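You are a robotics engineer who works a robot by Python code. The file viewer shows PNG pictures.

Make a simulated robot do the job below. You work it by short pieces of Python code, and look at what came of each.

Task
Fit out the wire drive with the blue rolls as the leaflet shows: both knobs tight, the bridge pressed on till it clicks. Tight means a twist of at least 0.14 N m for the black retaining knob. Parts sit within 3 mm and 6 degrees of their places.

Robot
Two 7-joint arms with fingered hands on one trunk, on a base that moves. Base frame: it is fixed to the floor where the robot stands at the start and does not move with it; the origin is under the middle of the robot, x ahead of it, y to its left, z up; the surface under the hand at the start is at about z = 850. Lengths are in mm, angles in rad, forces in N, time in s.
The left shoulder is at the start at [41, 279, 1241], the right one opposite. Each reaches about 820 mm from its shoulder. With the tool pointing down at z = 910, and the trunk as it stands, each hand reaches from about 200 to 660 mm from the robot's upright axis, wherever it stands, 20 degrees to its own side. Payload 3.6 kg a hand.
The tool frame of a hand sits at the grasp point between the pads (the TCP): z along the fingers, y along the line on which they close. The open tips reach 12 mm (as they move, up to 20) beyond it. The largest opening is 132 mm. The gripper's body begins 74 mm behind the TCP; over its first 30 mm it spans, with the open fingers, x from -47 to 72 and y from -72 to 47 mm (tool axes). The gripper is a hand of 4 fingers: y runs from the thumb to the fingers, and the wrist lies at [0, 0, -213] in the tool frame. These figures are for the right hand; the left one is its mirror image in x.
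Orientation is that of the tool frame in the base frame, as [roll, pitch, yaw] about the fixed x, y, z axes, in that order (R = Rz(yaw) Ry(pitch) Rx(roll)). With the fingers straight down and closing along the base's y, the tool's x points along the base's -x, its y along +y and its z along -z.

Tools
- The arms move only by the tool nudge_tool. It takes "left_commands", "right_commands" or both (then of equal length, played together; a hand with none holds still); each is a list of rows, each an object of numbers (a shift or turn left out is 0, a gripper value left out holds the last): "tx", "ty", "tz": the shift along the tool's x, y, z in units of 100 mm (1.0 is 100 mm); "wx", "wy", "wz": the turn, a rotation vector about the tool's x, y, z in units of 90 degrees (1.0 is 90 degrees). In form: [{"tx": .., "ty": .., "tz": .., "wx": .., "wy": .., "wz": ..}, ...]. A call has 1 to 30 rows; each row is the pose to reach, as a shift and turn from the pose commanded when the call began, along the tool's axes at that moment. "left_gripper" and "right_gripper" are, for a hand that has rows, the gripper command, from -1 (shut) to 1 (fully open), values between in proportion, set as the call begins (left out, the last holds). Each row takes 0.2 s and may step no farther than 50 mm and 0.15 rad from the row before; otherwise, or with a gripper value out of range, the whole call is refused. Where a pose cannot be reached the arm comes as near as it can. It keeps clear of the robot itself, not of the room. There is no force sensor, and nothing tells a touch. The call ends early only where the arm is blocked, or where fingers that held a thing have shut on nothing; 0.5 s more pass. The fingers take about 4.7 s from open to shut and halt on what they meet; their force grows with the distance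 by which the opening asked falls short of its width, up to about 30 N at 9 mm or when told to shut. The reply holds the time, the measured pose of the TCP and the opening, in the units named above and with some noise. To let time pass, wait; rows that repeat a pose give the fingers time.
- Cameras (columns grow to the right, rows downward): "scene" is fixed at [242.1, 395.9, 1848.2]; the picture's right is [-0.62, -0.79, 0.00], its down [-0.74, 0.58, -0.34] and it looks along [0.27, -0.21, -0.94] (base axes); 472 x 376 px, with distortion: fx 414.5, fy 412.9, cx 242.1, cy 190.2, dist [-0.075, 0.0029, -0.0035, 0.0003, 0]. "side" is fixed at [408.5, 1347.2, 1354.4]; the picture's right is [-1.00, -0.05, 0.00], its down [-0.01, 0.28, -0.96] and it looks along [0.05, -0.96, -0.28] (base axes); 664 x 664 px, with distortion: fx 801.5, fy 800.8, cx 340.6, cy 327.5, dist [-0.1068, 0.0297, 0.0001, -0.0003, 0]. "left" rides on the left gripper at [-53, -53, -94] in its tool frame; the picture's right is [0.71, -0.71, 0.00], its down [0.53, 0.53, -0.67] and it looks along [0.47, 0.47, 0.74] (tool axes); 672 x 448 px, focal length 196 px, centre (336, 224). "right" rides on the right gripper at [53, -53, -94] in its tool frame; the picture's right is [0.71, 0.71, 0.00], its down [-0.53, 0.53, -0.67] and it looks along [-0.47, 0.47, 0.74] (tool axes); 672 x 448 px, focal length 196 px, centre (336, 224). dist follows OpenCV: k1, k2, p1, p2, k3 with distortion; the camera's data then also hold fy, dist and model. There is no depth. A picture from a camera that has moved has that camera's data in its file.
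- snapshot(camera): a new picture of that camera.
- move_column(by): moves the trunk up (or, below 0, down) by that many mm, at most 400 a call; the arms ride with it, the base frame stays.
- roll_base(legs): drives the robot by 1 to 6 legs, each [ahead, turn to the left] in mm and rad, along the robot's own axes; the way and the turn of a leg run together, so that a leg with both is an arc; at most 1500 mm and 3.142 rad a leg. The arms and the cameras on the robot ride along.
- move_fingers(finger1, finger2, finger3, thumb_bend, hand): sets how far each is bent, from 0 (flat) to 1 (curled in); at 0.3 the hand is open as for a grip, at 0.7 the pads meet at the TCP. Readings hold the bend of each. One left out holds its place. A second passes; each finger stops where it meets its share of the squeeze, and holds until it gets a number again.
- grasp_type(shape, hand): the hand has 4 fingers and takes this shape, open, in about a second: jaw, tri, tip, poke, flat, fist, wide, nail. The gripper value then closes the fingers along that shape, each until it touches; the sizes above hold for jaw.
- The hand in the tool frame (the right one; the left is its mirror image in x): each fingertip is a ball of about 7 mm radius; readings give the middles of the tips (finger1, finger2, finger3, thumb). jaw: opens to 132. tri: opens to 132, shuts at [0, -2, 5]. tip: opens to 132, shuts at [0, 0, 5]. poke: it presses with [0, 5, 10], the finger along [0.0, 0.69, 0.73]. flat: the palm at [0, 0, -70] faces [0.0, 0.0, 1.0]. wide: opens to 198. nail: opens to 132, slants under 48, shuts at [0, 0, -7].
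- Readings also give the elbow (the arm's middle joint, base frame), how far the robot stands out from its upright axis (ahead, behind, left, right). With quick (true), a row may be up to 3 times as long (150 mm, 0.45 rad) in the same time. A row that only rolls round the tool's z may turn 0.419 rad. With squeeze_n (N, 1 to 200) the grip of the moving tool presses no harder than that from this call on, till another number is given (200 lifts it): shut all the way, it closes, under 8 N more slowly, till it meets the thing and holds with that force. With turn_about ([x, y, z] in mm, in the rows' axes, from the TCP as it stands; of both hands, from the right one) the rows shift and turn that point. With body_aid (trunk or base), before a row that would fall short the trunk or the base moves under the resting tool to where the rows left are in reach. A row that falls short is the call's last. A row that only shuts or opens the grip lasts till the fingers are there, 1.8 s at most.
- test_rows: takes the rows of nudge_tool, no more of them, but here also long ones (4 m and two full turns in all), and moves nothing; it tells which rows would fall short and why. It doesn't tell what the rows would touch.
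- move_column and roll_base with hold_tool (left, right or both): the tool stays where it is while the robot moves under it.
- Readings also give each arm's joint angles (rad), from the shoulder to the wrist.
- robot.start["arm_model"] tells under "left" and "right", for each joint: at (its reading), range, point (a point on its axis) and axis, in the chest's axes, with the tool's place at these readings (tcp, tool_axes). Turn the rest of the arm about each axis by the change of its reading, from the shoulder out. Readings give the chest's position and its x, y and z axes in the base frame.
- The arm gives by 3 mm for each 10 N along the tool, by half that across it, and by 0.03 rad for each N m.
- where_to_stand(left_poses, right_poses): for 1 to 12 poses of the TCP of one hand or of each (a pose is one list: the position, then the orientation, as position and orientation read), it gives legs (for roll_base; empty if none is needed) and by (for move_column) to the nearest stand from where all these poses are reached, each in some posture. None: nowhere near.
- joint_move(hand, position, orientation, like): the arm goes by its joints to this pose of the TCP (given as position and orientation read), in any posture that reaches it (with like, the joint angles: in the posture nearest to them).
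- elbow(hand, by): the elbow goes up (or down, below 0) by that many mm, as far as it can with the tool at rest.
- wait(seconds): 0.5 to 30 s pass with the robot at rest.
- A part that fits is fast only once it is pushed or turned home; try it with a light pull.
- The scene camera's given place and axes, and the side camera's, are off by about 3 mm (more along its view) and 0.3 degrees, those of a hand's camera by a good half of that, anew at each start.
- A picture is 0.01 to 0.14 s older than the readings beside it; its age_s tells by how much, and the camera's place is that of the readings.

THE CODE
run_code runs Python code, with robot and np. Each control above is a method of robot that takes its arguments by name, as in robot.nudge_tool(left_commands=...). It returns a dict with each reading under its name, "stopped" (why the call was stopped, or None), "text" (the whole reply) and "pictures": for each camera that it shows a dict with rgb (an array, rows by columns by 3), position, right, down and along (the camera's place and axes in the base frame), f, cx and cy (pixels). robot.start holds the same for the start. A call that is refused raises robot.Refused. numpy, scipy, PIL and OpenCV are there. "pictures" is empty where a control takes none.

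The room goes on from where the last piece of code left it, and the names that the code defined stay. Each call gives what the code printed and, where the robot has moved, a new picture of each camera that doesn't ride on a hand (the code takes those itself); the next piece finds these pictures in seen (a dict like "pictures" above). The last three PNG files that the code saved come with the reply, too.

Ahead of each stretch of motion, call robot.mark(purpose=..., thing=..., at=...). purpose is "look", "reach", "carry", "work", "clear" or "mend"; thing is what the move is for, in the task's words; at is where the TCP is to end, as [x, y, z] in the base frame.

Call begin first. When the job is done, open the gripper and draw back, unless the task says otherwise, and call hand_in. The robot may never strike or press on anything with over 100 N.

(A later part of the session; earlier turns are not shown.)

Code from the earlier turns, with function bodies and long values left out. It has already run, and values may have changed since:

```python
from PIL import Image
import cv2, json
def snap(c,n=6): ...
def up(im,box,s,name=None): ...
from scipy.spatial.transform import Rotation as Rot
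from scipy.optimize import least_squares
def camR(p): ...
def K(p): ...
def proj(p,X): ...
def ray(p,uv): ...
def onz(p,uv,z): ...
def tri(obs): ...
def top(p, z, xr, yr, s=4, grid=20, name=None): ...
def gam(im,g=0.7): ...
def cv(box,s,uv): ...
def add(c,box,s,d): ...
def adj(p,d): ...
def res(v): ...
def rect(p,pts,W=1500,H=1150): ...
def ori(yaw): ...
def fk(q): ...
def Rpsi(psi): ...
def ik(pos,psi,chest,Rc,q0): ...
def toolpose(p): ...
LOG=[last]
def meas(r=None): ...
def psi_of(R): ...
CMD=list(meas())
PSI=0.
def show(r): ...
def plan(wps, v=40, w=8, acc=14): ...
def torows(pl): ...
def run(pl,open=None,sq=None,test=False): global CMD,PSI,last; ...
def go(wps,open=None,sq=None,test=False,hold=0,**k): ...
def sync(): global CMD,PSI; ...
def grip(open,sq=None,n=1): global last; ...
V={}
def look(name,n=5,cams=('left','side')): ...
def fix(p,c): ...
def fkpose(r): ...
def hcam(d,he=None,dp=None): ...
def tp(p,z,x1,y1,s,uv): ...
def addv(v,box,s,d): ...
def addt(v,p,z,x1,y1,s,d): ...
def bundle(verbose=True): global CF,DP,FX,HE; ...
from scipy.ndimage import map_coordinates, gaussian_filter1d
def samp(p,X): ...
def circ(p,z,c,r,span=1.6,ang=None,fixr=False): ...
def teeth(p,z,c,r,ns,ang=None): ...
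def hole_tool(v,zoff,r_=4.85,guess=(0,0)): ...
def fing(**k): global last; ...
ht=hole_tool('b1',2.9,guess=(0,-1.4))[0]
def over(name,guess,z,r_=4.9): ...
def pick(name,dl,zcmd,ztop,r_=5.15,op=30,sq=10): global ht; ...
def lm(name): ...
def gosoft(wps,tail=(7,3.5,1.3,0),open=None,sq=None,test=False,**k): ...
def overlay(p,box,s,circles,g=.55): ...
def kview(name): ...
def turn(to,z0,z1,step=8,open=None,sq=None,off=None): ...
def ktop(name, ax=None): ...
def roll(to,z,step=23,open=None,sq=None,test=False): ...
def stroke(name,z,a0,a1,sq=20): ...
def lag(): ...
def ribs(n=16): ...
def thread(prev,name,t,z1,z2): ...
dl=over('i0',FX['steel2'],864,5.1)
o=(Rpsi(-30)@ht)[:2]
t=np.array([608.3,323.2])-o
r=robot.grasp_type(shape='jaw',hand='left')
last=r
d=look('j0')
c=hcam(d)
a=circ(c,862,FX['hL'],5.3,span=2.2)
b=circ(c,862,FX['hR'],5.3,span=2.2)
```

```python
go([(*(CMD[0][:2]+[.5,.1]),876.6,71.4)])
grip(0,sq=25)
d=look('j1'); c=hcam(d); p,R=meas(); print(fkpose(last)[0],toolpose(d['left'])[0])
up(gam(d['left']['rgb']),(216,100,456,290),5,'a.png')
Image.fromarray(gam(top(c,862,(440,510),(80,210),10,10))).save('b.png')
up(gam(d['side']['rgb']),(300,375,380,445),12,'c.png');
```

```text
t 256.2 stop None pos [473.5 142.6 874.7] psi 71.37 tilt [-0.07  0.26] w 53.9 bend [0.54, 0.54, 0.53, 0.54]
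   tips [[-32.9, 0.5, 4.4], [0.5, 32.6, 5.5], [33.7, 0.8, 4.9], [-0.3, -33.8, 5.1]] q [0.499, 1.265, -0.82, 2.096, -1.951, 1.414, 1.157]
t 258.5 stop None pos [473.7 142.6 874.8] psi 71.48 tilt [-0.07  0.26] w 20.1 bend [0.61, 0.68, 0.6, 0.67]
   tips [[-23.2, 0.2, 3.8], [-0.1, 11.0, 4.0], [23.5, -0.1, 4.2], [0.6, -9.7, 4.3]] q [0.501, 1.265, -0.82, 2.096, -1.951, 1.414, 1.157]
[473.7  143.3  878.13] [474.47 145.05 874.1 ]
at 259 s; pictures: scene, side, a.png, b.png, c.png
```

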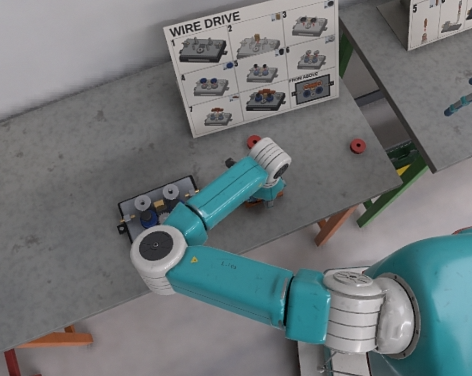

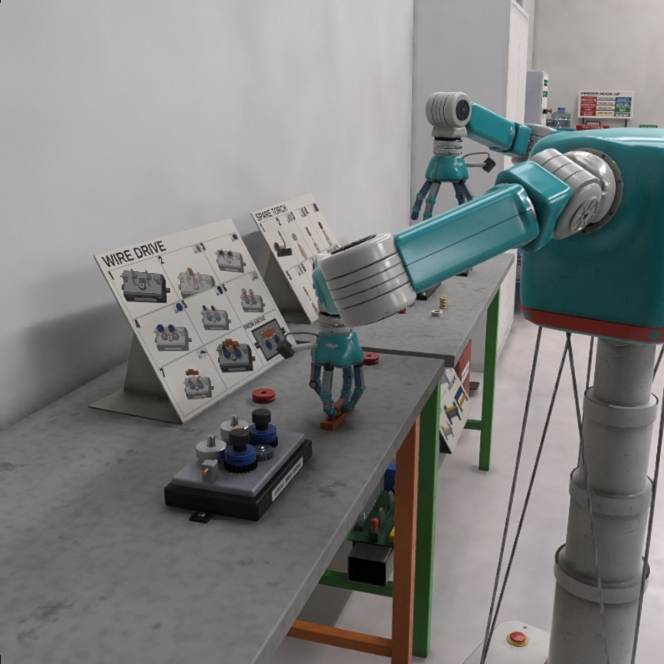

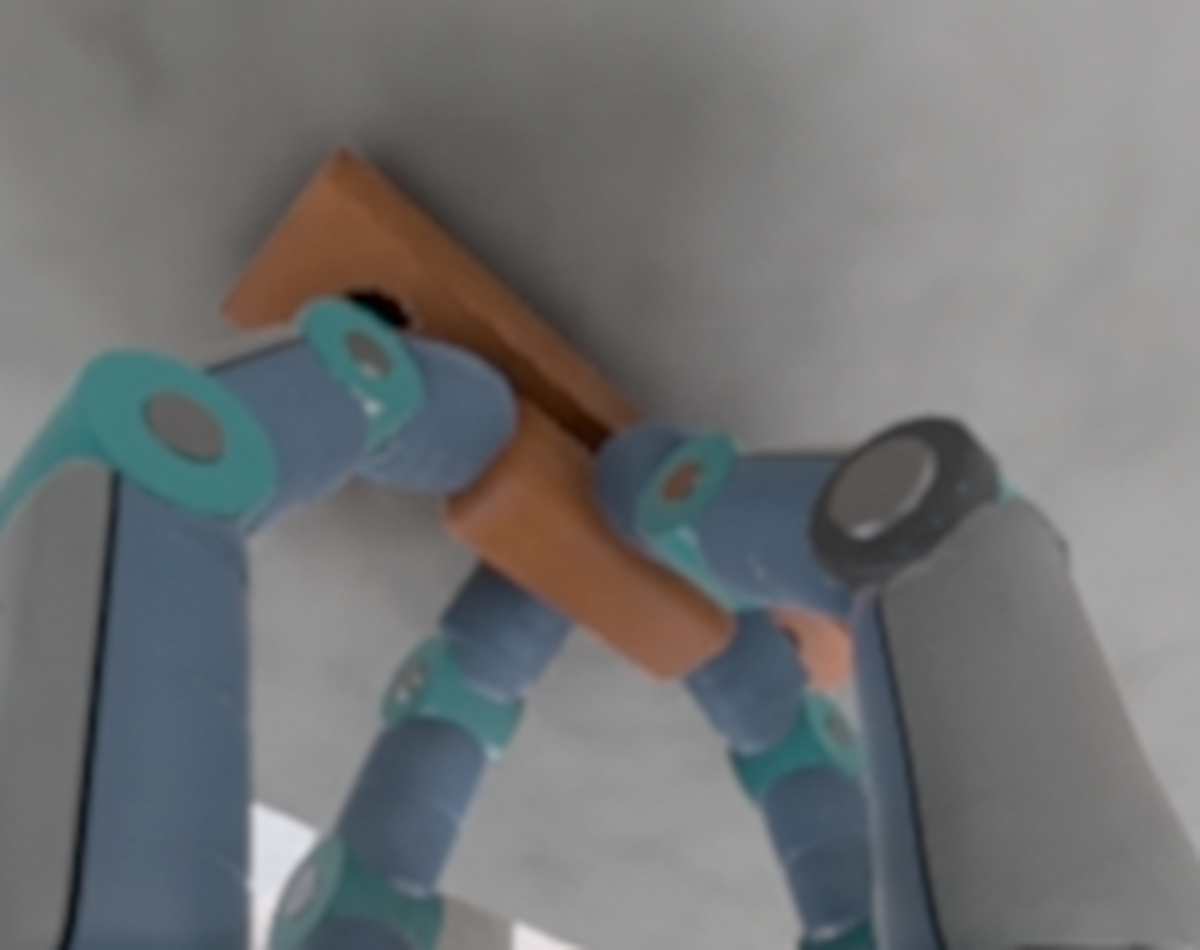

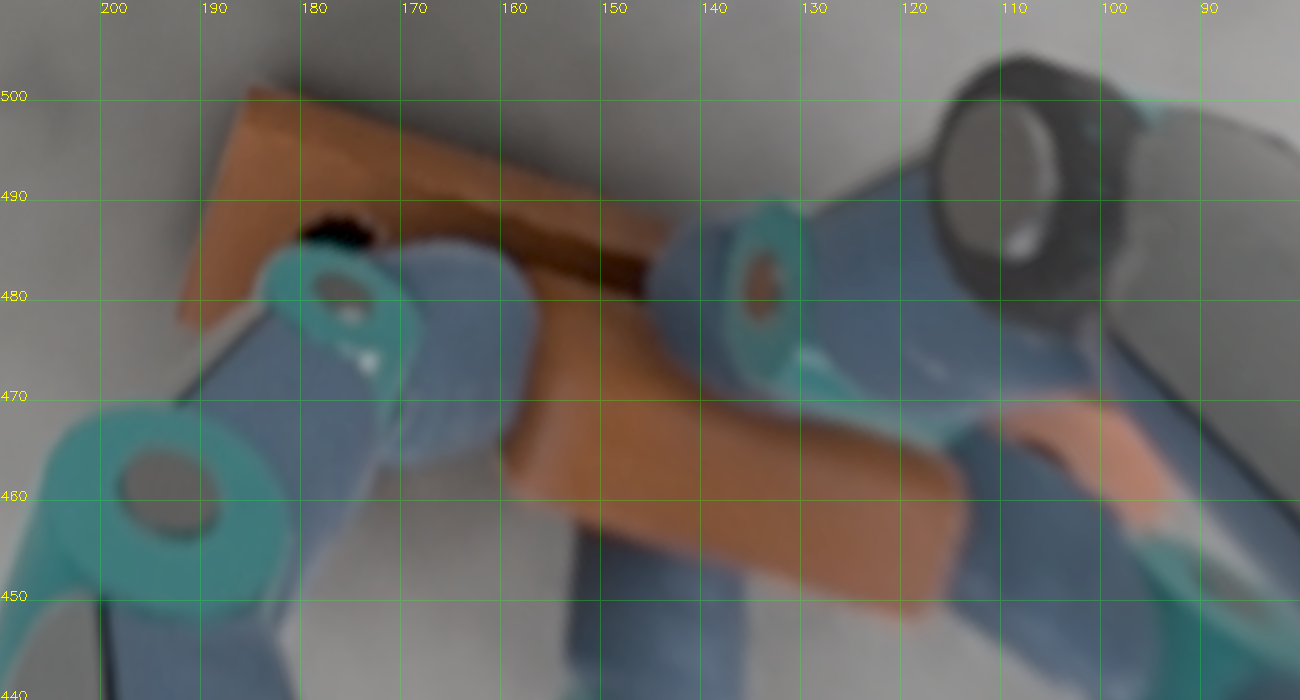

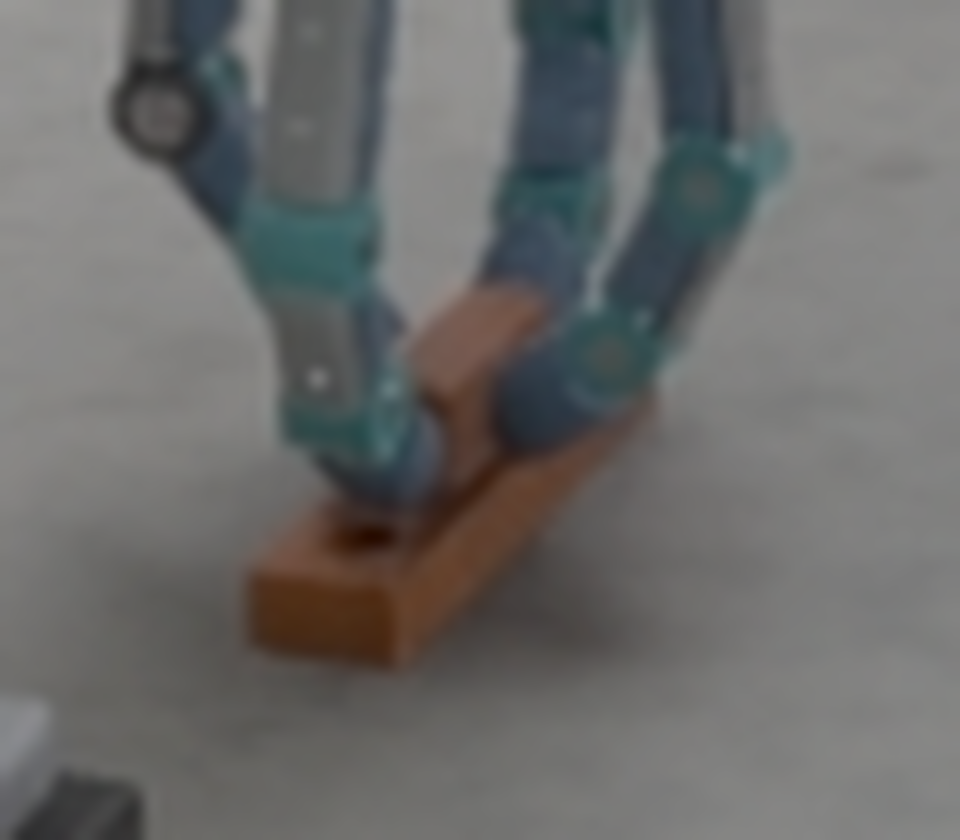

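```python
def seg(a,b,n): 
    a=np.array(a,float);b=np.array(b,float); return [(a+(b-a)*t,(b-a)/np.linalg.norm(b-a)) for t in np.linspace(0,1,n)]
def arc(c0,r_,a0,a1,n):
    return [(np.array(c0)+r_*np.array([np.cos(a),np.sin(a),0]),np.array([-np.sin(a),np.cos(a),0])) for a in np.radians(np.linspace(a0,a1,n))]
def bw(x,Pn):  # bridge coordinates (u along, v away, z from its underside) to base
    a=np.radians(x[3]); B=np.array([[np.cos(a),np.sin(a),0],[np.sin(a),-np.cos(a),0],[0,0,1]])
    return (Pn@Rot.from_euler('xy',x[4:6],degrees=True).as_matrix().T)@B+x[:3]
def edgefit(p,model,x0,sg,span=2.2,its=4):
    Pn=np.array([m[0] for m in model]);T=np.array([m[1] for m in model]); x=np.array(x0,float); im=p['rgb'].astype(float)
    for it in range(its):
        uv=proj(p,bw(x,Pn)); tt=proj(p,bw(x,Pn+.1*T))-uv; tt/=np.linalg.norm(tt,axis=1)[:,None]; n=tt[:,::-1]*[1,-1]
        s=np.linspace(-span,span,41)*(1 if it<2 else .6); q=uv[:,None]+n[:,None]*s[None,:,None]
        I=np.stack([map_coordinates(im[...,k],[q[...,1],q[...,0]],order=3) for k in range(3)],-1)
        g=np.linalg.norm(gaussian_filter1d(I,2,axis=1,order=1,mode='nearest'),axis=-1); e=uv+n*s[g.argmax(1)][:,None]
        so=least_squares(lambda y:np.r_[((proj(p,bw(y,Pn))-e)*n).sum(1)/.3,(y-x0)/sg],x,loss='soft_l1'); x=so.x
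    return x,np.round(so.fun[:len(Pn)]*.3,1)
def bover(p,box,s,x,model,extra=()):
    o=overlay(p,box,s,extra,.7)
    for u in (proj(p,bw(x,np.array([m[0] for m in model])))-box[:2]+.5)*s-.5: cv2.circle(o,(int(round(u[0])),int(round(u[1]))),2,(255,255,0),-1)
    return o
HB=12
M=seg((46,10,0),(8,10,0),14)+seg((48,-9,HB),(48,8,HB),8)+seg((-48,0,HB),(-48,8,HB),3)+seg((30,10,HB),(9,10,HB),8)+arc((36,0,HB),5.1,60,130,5)+arc((-36,0,HB),5.0,105,140,3)+seg((-32,10,0),(-44,10,0),3)
x0=np.array([474,142.55,850,71.32,0,0])
xa,ra=edgefit(hcam(V['j0']),M,x0,np.array([3,3,.01,3,.01,.01]));print(xa,ra)
M1=M[:-3]
xb,rb=edgefit(c,M1,np.array([472.6,142.4,850,72.4,0,0]),np.array([3,3,.01,3,.01,.01]));print(xb,rb)
Image.fromarray(bover(c,(266,120,426,260),8,xb,M+seg((-15,-7,24),(15,-7,24),8))).save('a.png')
Image.fromarray(bover(hcam(V['j0']),(256,100,416,240),8,xa,M+seg((-15,-7,24),(15,-7,24),8))).save('b.png')
```

```text
[474.9  144.12 850.    71.4   -0.     0.  ] [ 0.3 -0.1 -0.3 -0.2  0.3 -0.4  0.3 -0.1  0.1  0.2  0.2  0.1  0.2  0.1 -0.1 -0.3 -0.5 -0.  -0.4 -0.2 -0.1 -0.   1.1  1.1  1.1 -0.3 -0.4 -0.5 -0.3
 -0.3  0.6  0.4 -0.4  1.1  1.1  0.7 -0.3 -0.8  0.5 -0.2 -0.7 -0.8  0.6 -0.1]
[473.27 143.94 850.    72.37   0.     0.  ] [ 0.1 -0.7 -0.4 -0.5 -0.3 -0.2 -0.2  0.1  0.1 -0.3 -0.2 -0.1  0.2  0.1  0.1  0.2  0.3 -0.3 -0.4 -0.3 -0.5 -0.3  0.5 -0.5  0.1 -0.   0.5 -0.2  0.5
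  0.1  0.6  0.1  0.5  1.1  1.1  0.9 -0.4 -0.9  0.3 -0.5 -1.1]
at 259 s; pictures: a.png, b.png
```

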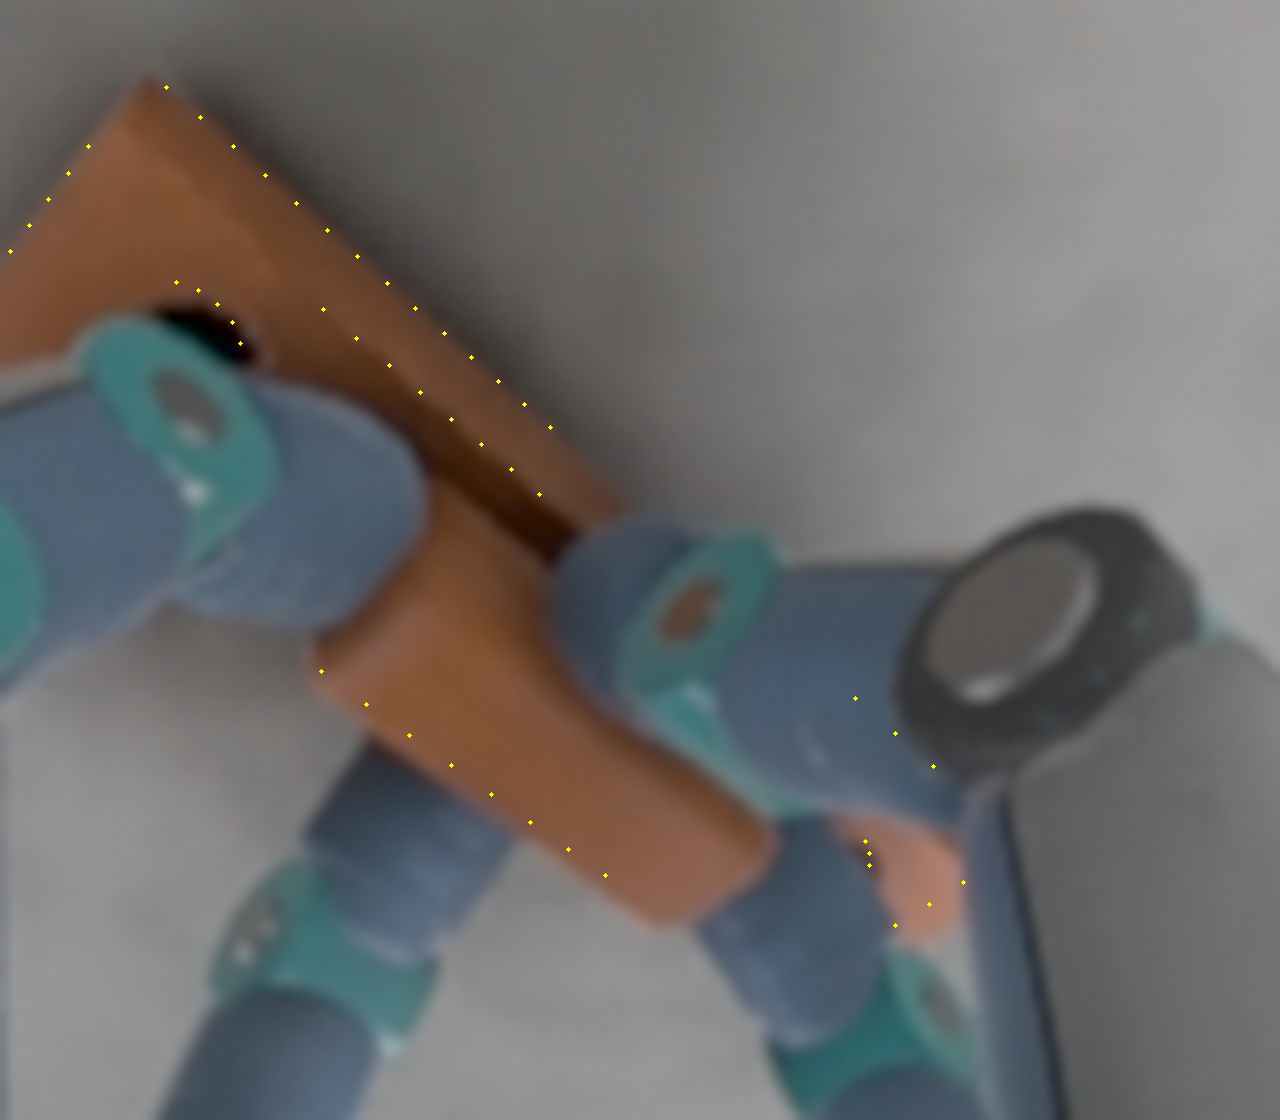

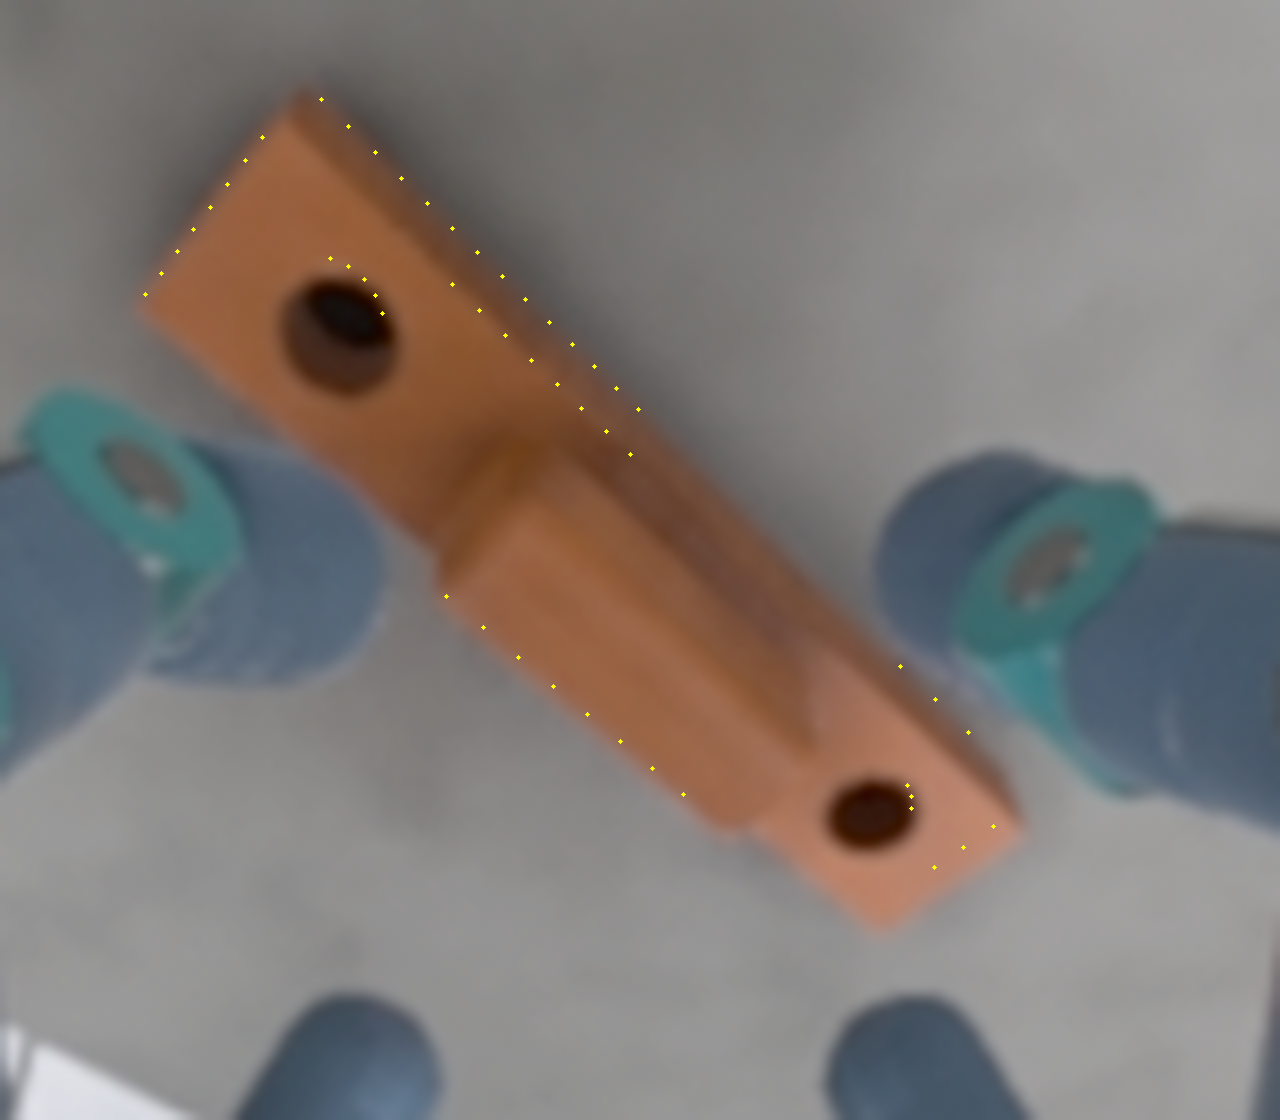

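```python
M=seg((47,10.4,0),(8,10.4,0),20)+seg((49.4,-9,HB),(49.4,8,HB),8)+seg((-49.4,0,HB),(-49.4,4,HB),3)+seg((30,10.4,HB),(9,10.4,HB),8)+arc((36,0,HB),5.1,60,130,5)+arc((-36,0,HB),4.9,105,140,3)+seg((-15,-6.8,24),(15,-6.8,24),14)
xa,ra=edgefit(hcam(V['j0']),M,x0,np.array([3,3,.01,3,.01,.01]));print(xa,ra)
xb,rb=edgefit(c,M,np.array([472.4,142.4,850,72.3,0,0]),np.array([3,3,.01,3,.01,.01]));print(xb,rb)
bt=R.T@(xb[:3]-p); byaw=xb[3]-psi_of(R); print(bt,byaw)
assert abs(byaw)<2 and np.hypot(*bt[:2])<2.5
robot.mark(purpose='carry',thing='bridge',at=[618,358,938])
ps=75.35-byaw; t=np.array([617.3,358.1])-(Rpsi(ps)@bt)[:2]
gosoft([(*CMD[0][:2],975,71.4),(*t,1000,ps),(*t,958.5,ps)],v=35)
def bview(name):
    d=look(name); c=hcam(d); p,R=meas(); print('fk',fkpose(last)[0],'cam',toolpose(d['left'])[0],'cmd',CMD[0])
    xe=np.r_[p+R@bt,psi_of(R)+byaw,0,0]; x,rr=edgefit(c,M,xe,np.array([1,1,.3,2,2,2])); print('expected',xe,'fit',x)
    cs=[((*q,z),r_,(0,255,0)) for q in [(626.8,392.2),(608.6,322.5)] for z,r_ in [(913,20),(913,4.7),(928,3.9)]]
    Image.fromarray(bover(c,(236,80,446,260),6,x,M,cs)).save('a.png')
    box=sum([seg((a,b,z),(a,-b,z),6)+seg((a,b,z),(-a,b,z),14) for a,b in [(49.4,10.4),(-49.4,-10.4)] for z in (0,12)],[])
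    Image.fromarray(bover(dict(CF['side'],rgb=d['side']['rgb']),(185,395,275,475),12,x,box,cs)).save('c.png')
    return c,x
c,x=bview('j2')
print('rimL',circ(c,913,(626.8,392.2),20,span=1.5,ang=np.arange(-70,110,5)),'rimR',circ(c,913,(608.6,322.5),20,span=1.5,ang=np.arange(-20,45,4),fixr=True),'pinL',circ(c,913,(626.8,392.2),5,span=1.3,ang=np.arange(-60,40,5),fixr=True))
Image.fromarray(gam(top(c,913,(570,665),(290,430),10,10))).save('b.png')
```

```text
[473.88 143.   850.    71.03   0.     0.  ] [ 0.5  0.2  0.  -0.1 -0.1  0.3  0.4 -0.4 -0.1 -0.3  0.  -0.1 -0.1 -0.1  0.  -0.2 -0.1 -0.1 -0.2  0.1  0.2 -0.3 -0.4 -0.1 -0.5 -0.3 -0.1 -0.1  0.7
  0.5  0.8 -0.3 -0.4 -0.1 -0.8  0.7  0.5 -0.2 -0.7  0.6  0.1 -0.3 -0.2 -0.4 -0.5 -0.5 -0.3  0.  -0.1 -0.2 -0.1 -0.1 -0.1 -0.3 -0.3 -0.1 -0.3 -0.1
 -0.3 -0.8 -0.9]
[471.8  142.8  850.    71.08   0.     0.  ] [ 0.7 -0.1 -0.1  0.3 -0.   0.1  0.1 -0.1 -0.1 -0.1 -0.4 -0.1 -0.2 -0.3 -0.5 -0.4 -0.3 -0.5 -0.5 -0.5  0.3  0.3  0.2 -0.5 -0.7 -0.7 -0.9 -0.9  0.2
  0.5  0.8  0.2 -0.4  0.1 -0.2 -0.1 -0.5 -0.5 -0.3  0.4  0.4 -0.1 -0.  -0.4 -0.2 -0.4 -1.1 -0.5 -0.3 -0.3 -0.2 -0.5 -0.9 -1.  -1.1 -1.1 -1.1 -1.1
 -1.1 -1.  -1. ]
[ 0.51  1.8  24.8 ] -0.3971040277464084
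t 262.2 stop None pos [618.9 358.8 958.1] psi 75.55 tilt [0.2  0.18] w 20.1 bend [0.61, 0.68, 0.6, 0.67]
   tips [[-23.2, 0.2, 3.8], [-0.1, 11.0, 4.0], [23.5, -0.1, 4.2], [0.6, -9.7, 4.3]] q [0.288, 1.723, -0.627, 1.58, -1.41, 1.215, 0.346]
fk [617.94 357.71 959.86] cam [619.47 357.17 955.8 ] cmd [619.17 358.15 958.5 ]
expected [617.12 358.84 933.29  75.15   0.     0.  ] fit [619.16 359.29 937.68  74.6   -0.19  -2.64]
rimL (array([626.35, 392.96]), np.float64(19.82), 0.15) rimR (array([607.35, 323.97]), np.float64(20.0), 0.08) pinL (array([626.51, 393.01]), np.float64(5.0), 0.06)
at 262 s; pictures: scene, side, a.png, c.png, b.png
```

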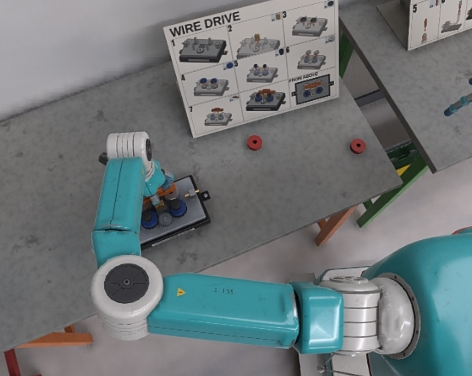

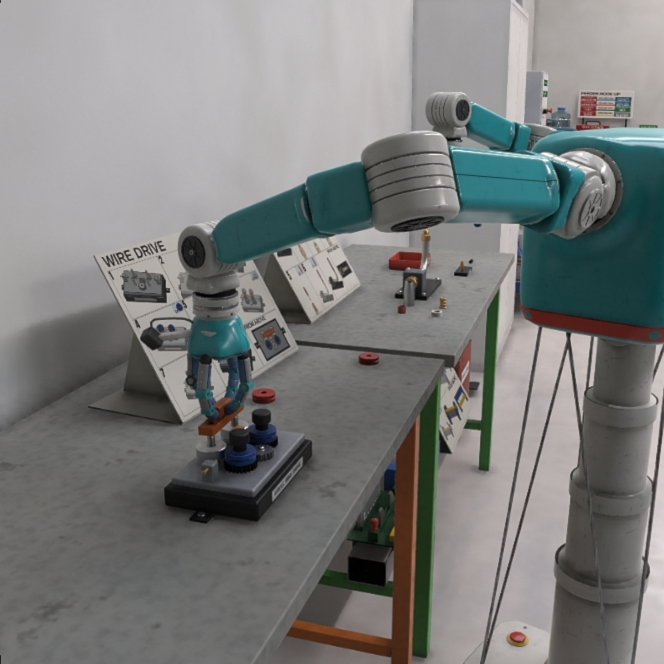

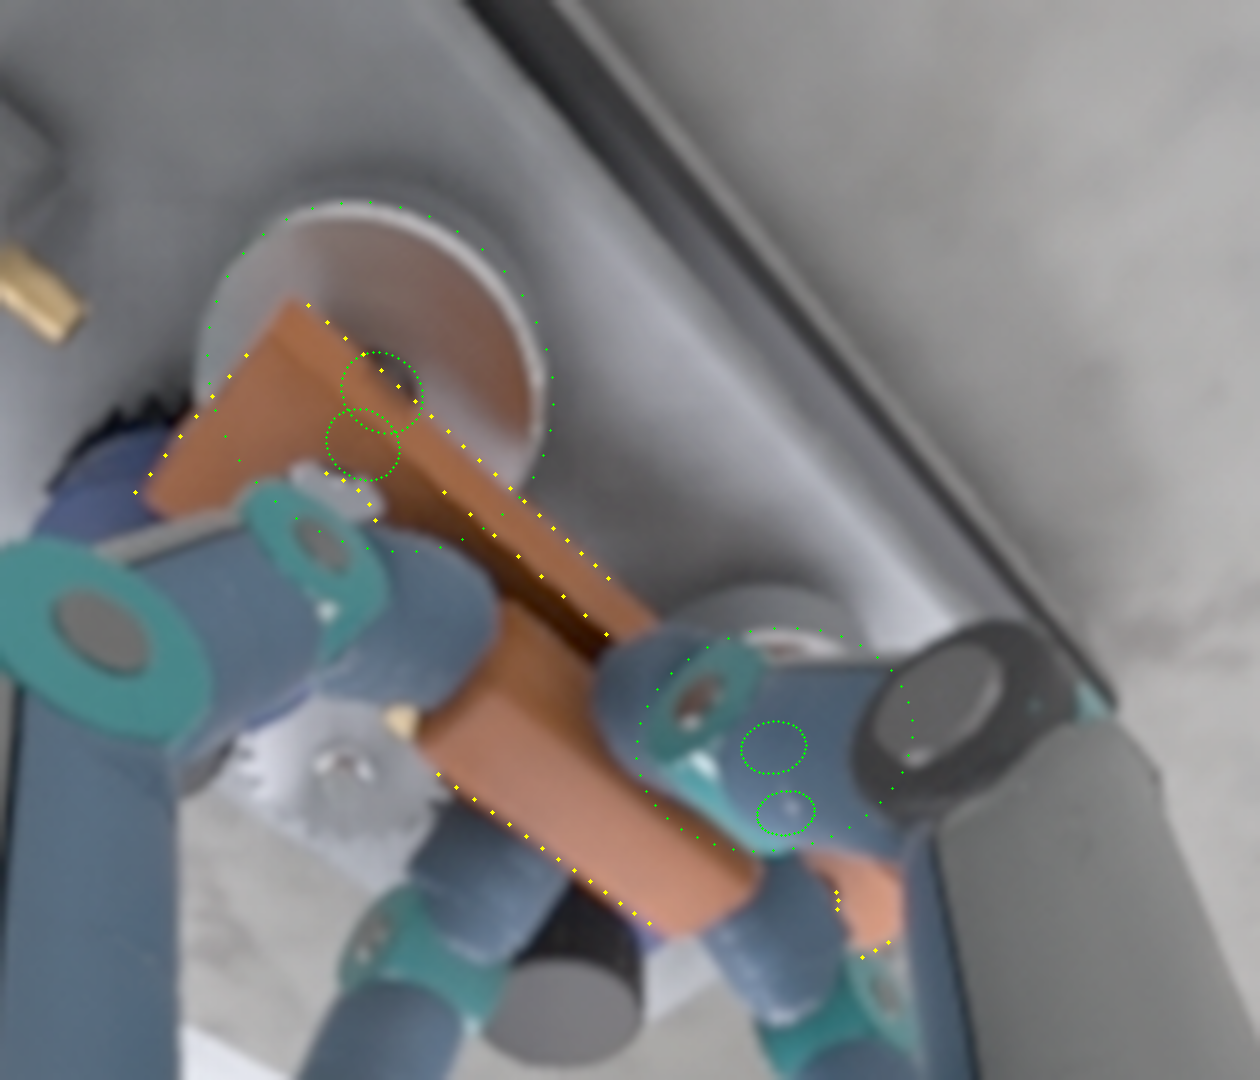

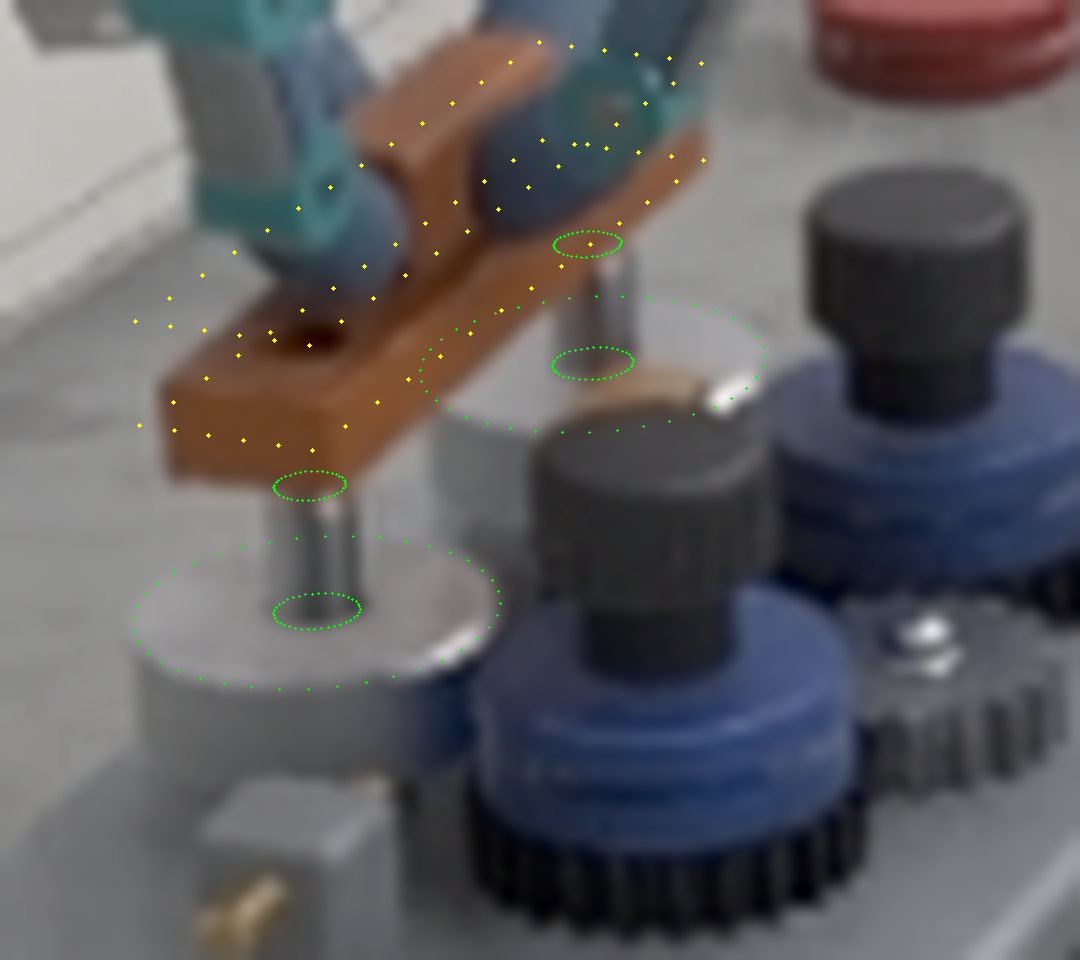

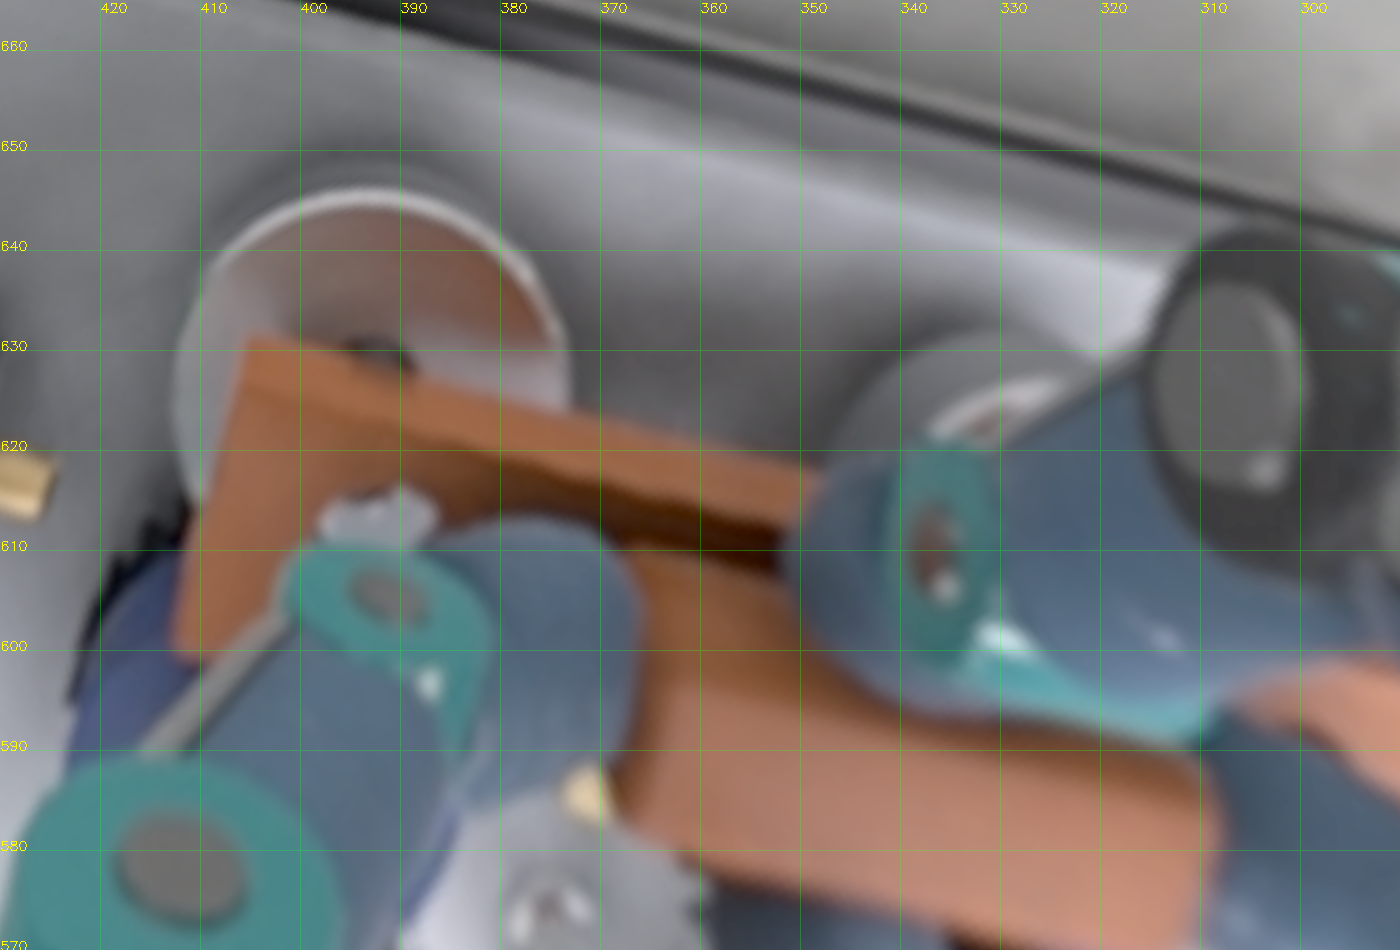

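```python
def edges(p,model,x,span):
    Pn=np.array([m[0] for m in model]);T=np.array([m[1] for m in model]); im=p['rgb'].astype(float)
    uv=proj(p,bw(x,Pn)); tt=proj(p,bw(x,Pn+.1*T))-uv; tt/=np.linalg.norm(tt,axis=1)[:,None]; n=tt[:,::-1]*[1,-1]
    s=np.linspace(-span,span,61); q=uv[:,None]+n[:,None]*s[None,:,None]
    I=map_coordinates(im[...,0]-im[...,2],[q[...,1],q[...,0]],order=3)
    g=np.abs(gaussian_filter1d(I,4,axis=1,order=1,mode='nearest'))**3
    return Pn,n,uv+n*((g*s).sum(1)/g.sum(1))[:,None]
def fit2(views,x0,sg):
    x=np.array(x0,float)
    for it in range(5):
        E=[(p,*edges(p,m,x,3 if it<2 else 2)) for p,m in views]
        so=least_squares(lambda y:np.r_[np.concatenate([((proj(p,bw(y,Pn))-e)*n).sum(1)/.5 for p,Pn,n,e in E]),(y-x0)/sg],x); x=so.x
    return x,np.round(so.fun[:-6]*.5,1)
MH=seg((47,10.4,0),(7,10.4,0),20)+seg((49.4,-8,HB),(49.4,8,HB),8)+seg((-49.4,1,HB),(-49.4,4,HB),3)+seg((-14,-7,24),(14,-7,24),10)
MS=seg((49.4,10.4,3),(49.4,10.4,10),5)+seg((49.4,8,0),(49.4,-8,0),6)+seg((45,-10.4,0),(-45,-10.4,0),20)+seg((47,10.4,12),(36,10.4,12),4)
sv=lambda v:dict(CF['side'],rgb=V[v]['side']['rgb'])
sg=np.array([2,2,1,2,4,2])
print('j0',*fit2([(hcam(V['j0'],dp=np.array([-.1,1.2,0,0,0,0])),MH),(sv('j0'),MS)],[473.9,143.8,850,71.3,0,0],sg))
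print('j1',*fit2([(hcam(V['j1'],dp=np.array([-.1,1.2,0,0,0,0])),MH),(sv('j1'),MS)],[472.3,143.8,850,72,0,0],sg))
c2=hcam(V['j2'],dp=np.array([.15,-.8,-.6,0,0,0]))
x,rr=fit2([(c2,MH),(sv('j2'),MS)],[617.6,358,932.8,76,0,0],sg);print('j2',x,rr)
print(bw(x,np.array([[36,0,0],[-36,0,0.]])))
box=sum([seg((a,b,z),(a,-b,z),6)+seg((a,b,z),(-a,b,z),14) for a,b in [(49.4,10.4),(-49.4,-10.4)] for z in (0,12)],[])
Image.fromarray(bover(c2,(236,80,446,260),6,x,MH+arc((36,0,12),5.1,0,360,20)+arc((-36,0,12),5.1,0,360,20)+seg((47,10.4,12),(7,10.4,12),10))).save('a.png')
Image.fromarray(bover(sv('j2'),(185,395,275,475),12,x,box)).save('c.png')
```

```text
j0 [474.22 144.1  851.03  71.48   0.47   0.38] [-0.1 -0.1 -0.1 -0.1 -0.1 -0.   0.1  0.   0.1 -0.1  0.   0.1  0.1  0.2  0.1  0.   0.1 -0.   0.   0.1  0.1  0.1  0.   0.1  0.   0.1  0.   0.1 -0.2
 -0.2 -0.2  0.1  0.1  0.1  0.   0.  -0.1 -0.2 -0.1 -0.1 -0.1 -0.2 -0.2 -0.1 -0.2  0.  -0.   0.  -0.   0.2  0.1  0.   0.  -0.1 -0.1 -0.  -0.2 -0.2
 -0.2 -0.2 -0.1 -0.  -0.2 -0.1 -0.  -0.  -0.1 -0.  -0.   0.  -0.  -0.3  0.1  0.2  0.3  0.3]
j1 [473.26 143.59 851.7   72.59   3.09   0.29] [ 0.2 -0.2 -0.3 -0.1 -0.2 -0.3 -0.1 -0.1 -0.1  0.   0.2  0.1  0.1  0.2  0.1  0.2  0.3  0.3  0.3  0.4  0.3  0.1  0.1  0.1  0.1  0.2  0.2  0.  -0.5
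 -0.5 -0.5 -0.  -0.  -0.2  0.2  0.1 -0.1 -0.3 -0.3 -0.1  0.  -0.3 -0.3 -0.6 -0.5 -0.2  0.1  0.3  0.2  0.  -0.1 -0.1  0.  -0.1 -0.2 -0.1 -0.1 -0.
  0.1  0.1  0.2  0.1  0.1  0.1  0.3  0.4  0.4  0.1 -0.8 -1.1 -1.1 -1.1  0.2  0.2  0.2  0.1]
j2 [618.1  357.9  934.13  75.95   2.9    0.39] [ 0.  -0.2 -0.2 -0.2  0.2  0.3  0.   0.   0.1  0.2  0.1  0.2  0.1 -0.3 -0.3 -0.2 -0.2 -0.2 -0.1 -0.2  0.1 -0.1 -0.3 -0.3  0.   0.4  0.2  0.2 -0.4
 -0.2 -0.1  0.2 -0.5 -0.5 -0.   0.1 -0.1 -0.2 -0.4 -0.3  0.4  0.3  0.1  0.  -0.   0.   0.2  0.3  0.1 -0.1 -0.1 -0.3 -0.2 -0.3 -0.4 -0.4 -0.3 -0.4
 -0.2 -0.2 -0.3 -0.4 -0.3 -0.2  0.1 -0.  -0.1 -0.   0.  -0.   0.   0.1  0.7  0.6  0.7  0.7]
[[626.84 392.82 933.89]
 [609.36 322.97 934.38]]
at 262 s; pictures: a.png, c.png
```

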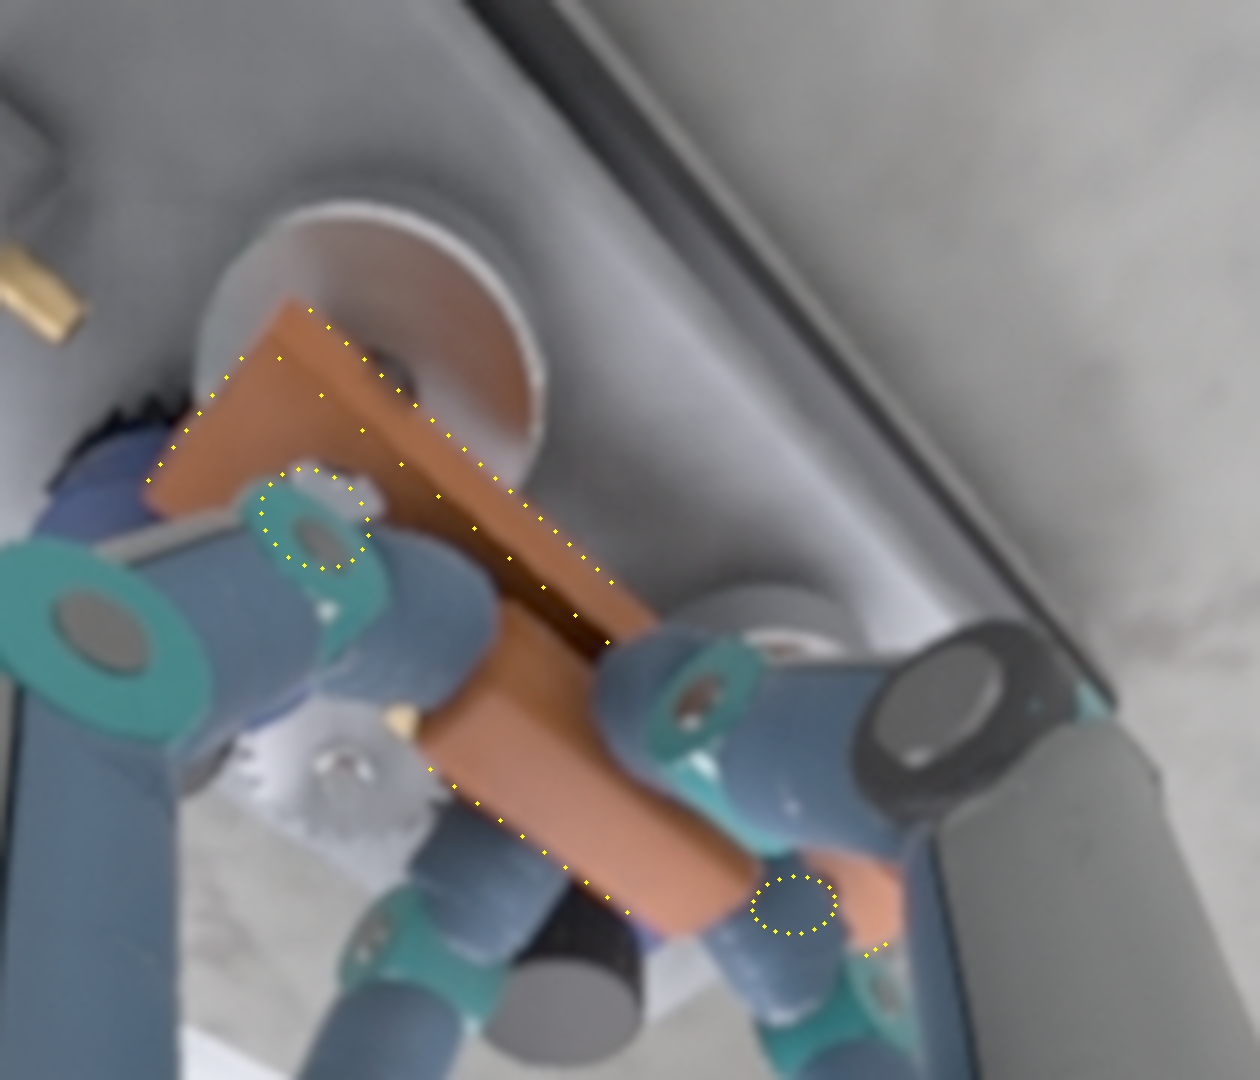

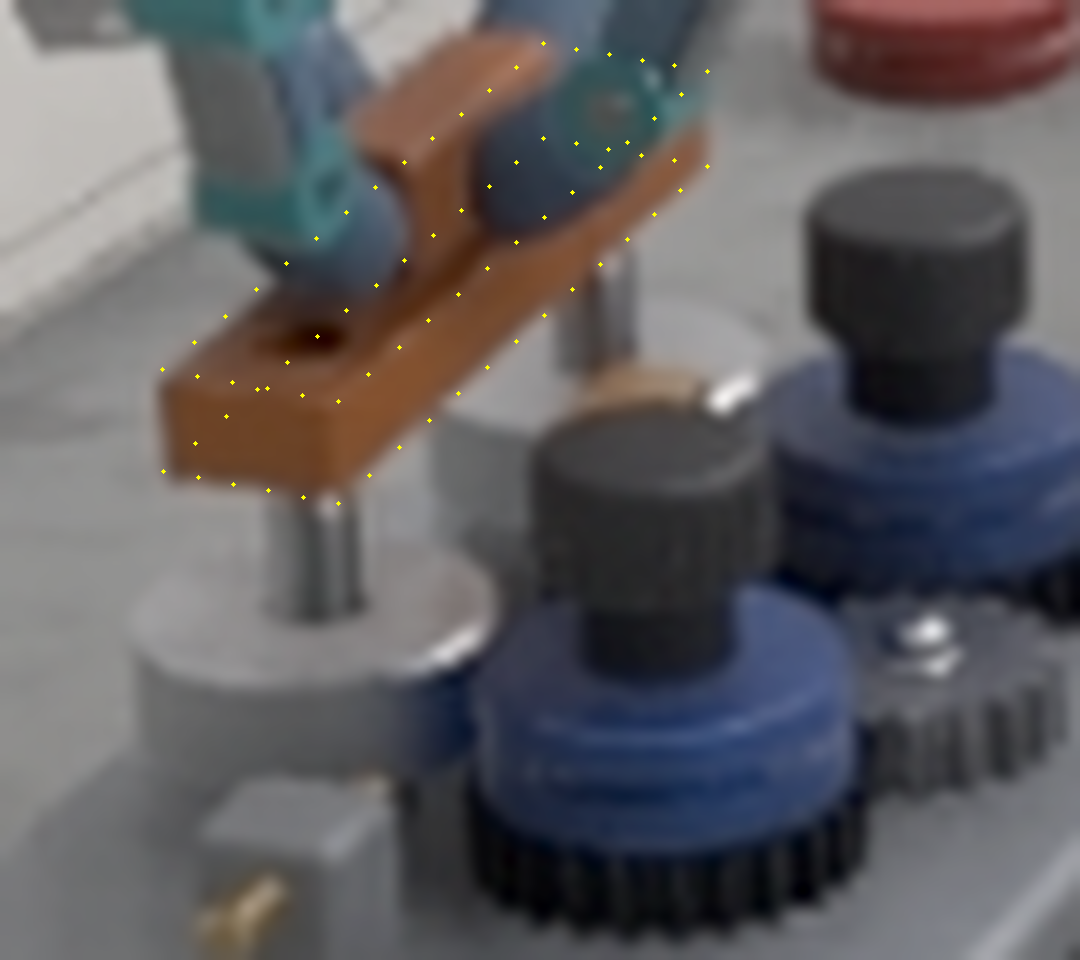

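```python
print(CMD, PSI)
print(fkpose(last))
```

```text
[array([619.17, 358.15, 958.5 ]), array([[-0.25, -0.97, -0.  ],
       [-0.97,  0.25,  0.  ],
       [ 0.  ,  0.  , -1.  ]])] 75.7471040277464
(array([617.94, 357.71, 959.86]), array([[-0.25, -0.97,  0.  ],
       [-0.97,  0.25,  0.  ],
       [-0.  , -0.  , -1.  ]]))
at 262 s; pictures: none, as the robot has not moved
```

```python
robot.mark(purpose='carry', thing='bridge', at=[618.9,357.8,939])
go([(618.9,357.8,956,75.3),(618.9,357.8,946,75.3)],v=3,acc=4)
print(fkpose(last)[0], meas()[0]); lag()
d=look('j3')
x,rr=fit2([(hcam(V['j3']),MH),(sv('j3'),MS)],[617.8,357.4,921,75.35,0,0],np.array([2,2,3,2,3,3]))
print(x,rr)
up(gam(d['side']['rgb']),(160,395,320,505),6,'a.png')
up(gam(d['left']['rgb']),(186,60,486,300),3,'b.png')
```

```text
t 263.7 stop None pos [618.4 356.7 946.3] psi 75.55 tilt [0.23 0.3 ] w 20.2 bend [0.61, 0.68, 0.6, 0.67]
   tips [[-23.2, 0.2, 3.8], [-0.1, 11.0, 4.0], [23.5, -0.1, 4.2], [0.6, -9.7, 4.3]] q [0.283, 1.703, -0.635, 1.576, -1.429, 1.201, 0.349]
[617.27 357.34 949.09] [618.4 356.7 946.3]
   lag read 0.25 fk 0.16
[617.41 356.8  922.6   75.45   3.22   0.38] [ 0.2  0.1  0.1  0.1 -0.   0.  -0.  -0.  -0.1 -0.  -0.1  0.1 -0.1 -0.1 -0.3 -0.2 -0.1 -0.1 -0.2 -0.2 -0.2 -0.4 -0.1  0.3  0.3  0.2  0.1 -0.  -0.4
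  0.   0.   0.1 -0.4 -0.4  0.2  0.1 -0.1 -0.3 -0.3  0.2  0.1  0.2  0.2  0.1  0.   0.   0.3  0.2 -0.   0.1  0.  -0.3 -0.4 -0.5 -0.4 -0.6 -0.4 -0.3
 -0.3 -0.2 -0.2  0.1  0.4  0.8  0.8 -0.7 -0.4 -0.2 -0.1  0.1  0.  -0.1  0.4  0.4  0.5  0.6]
at 264 s; pictures: scene, side, a.png, b.png
```

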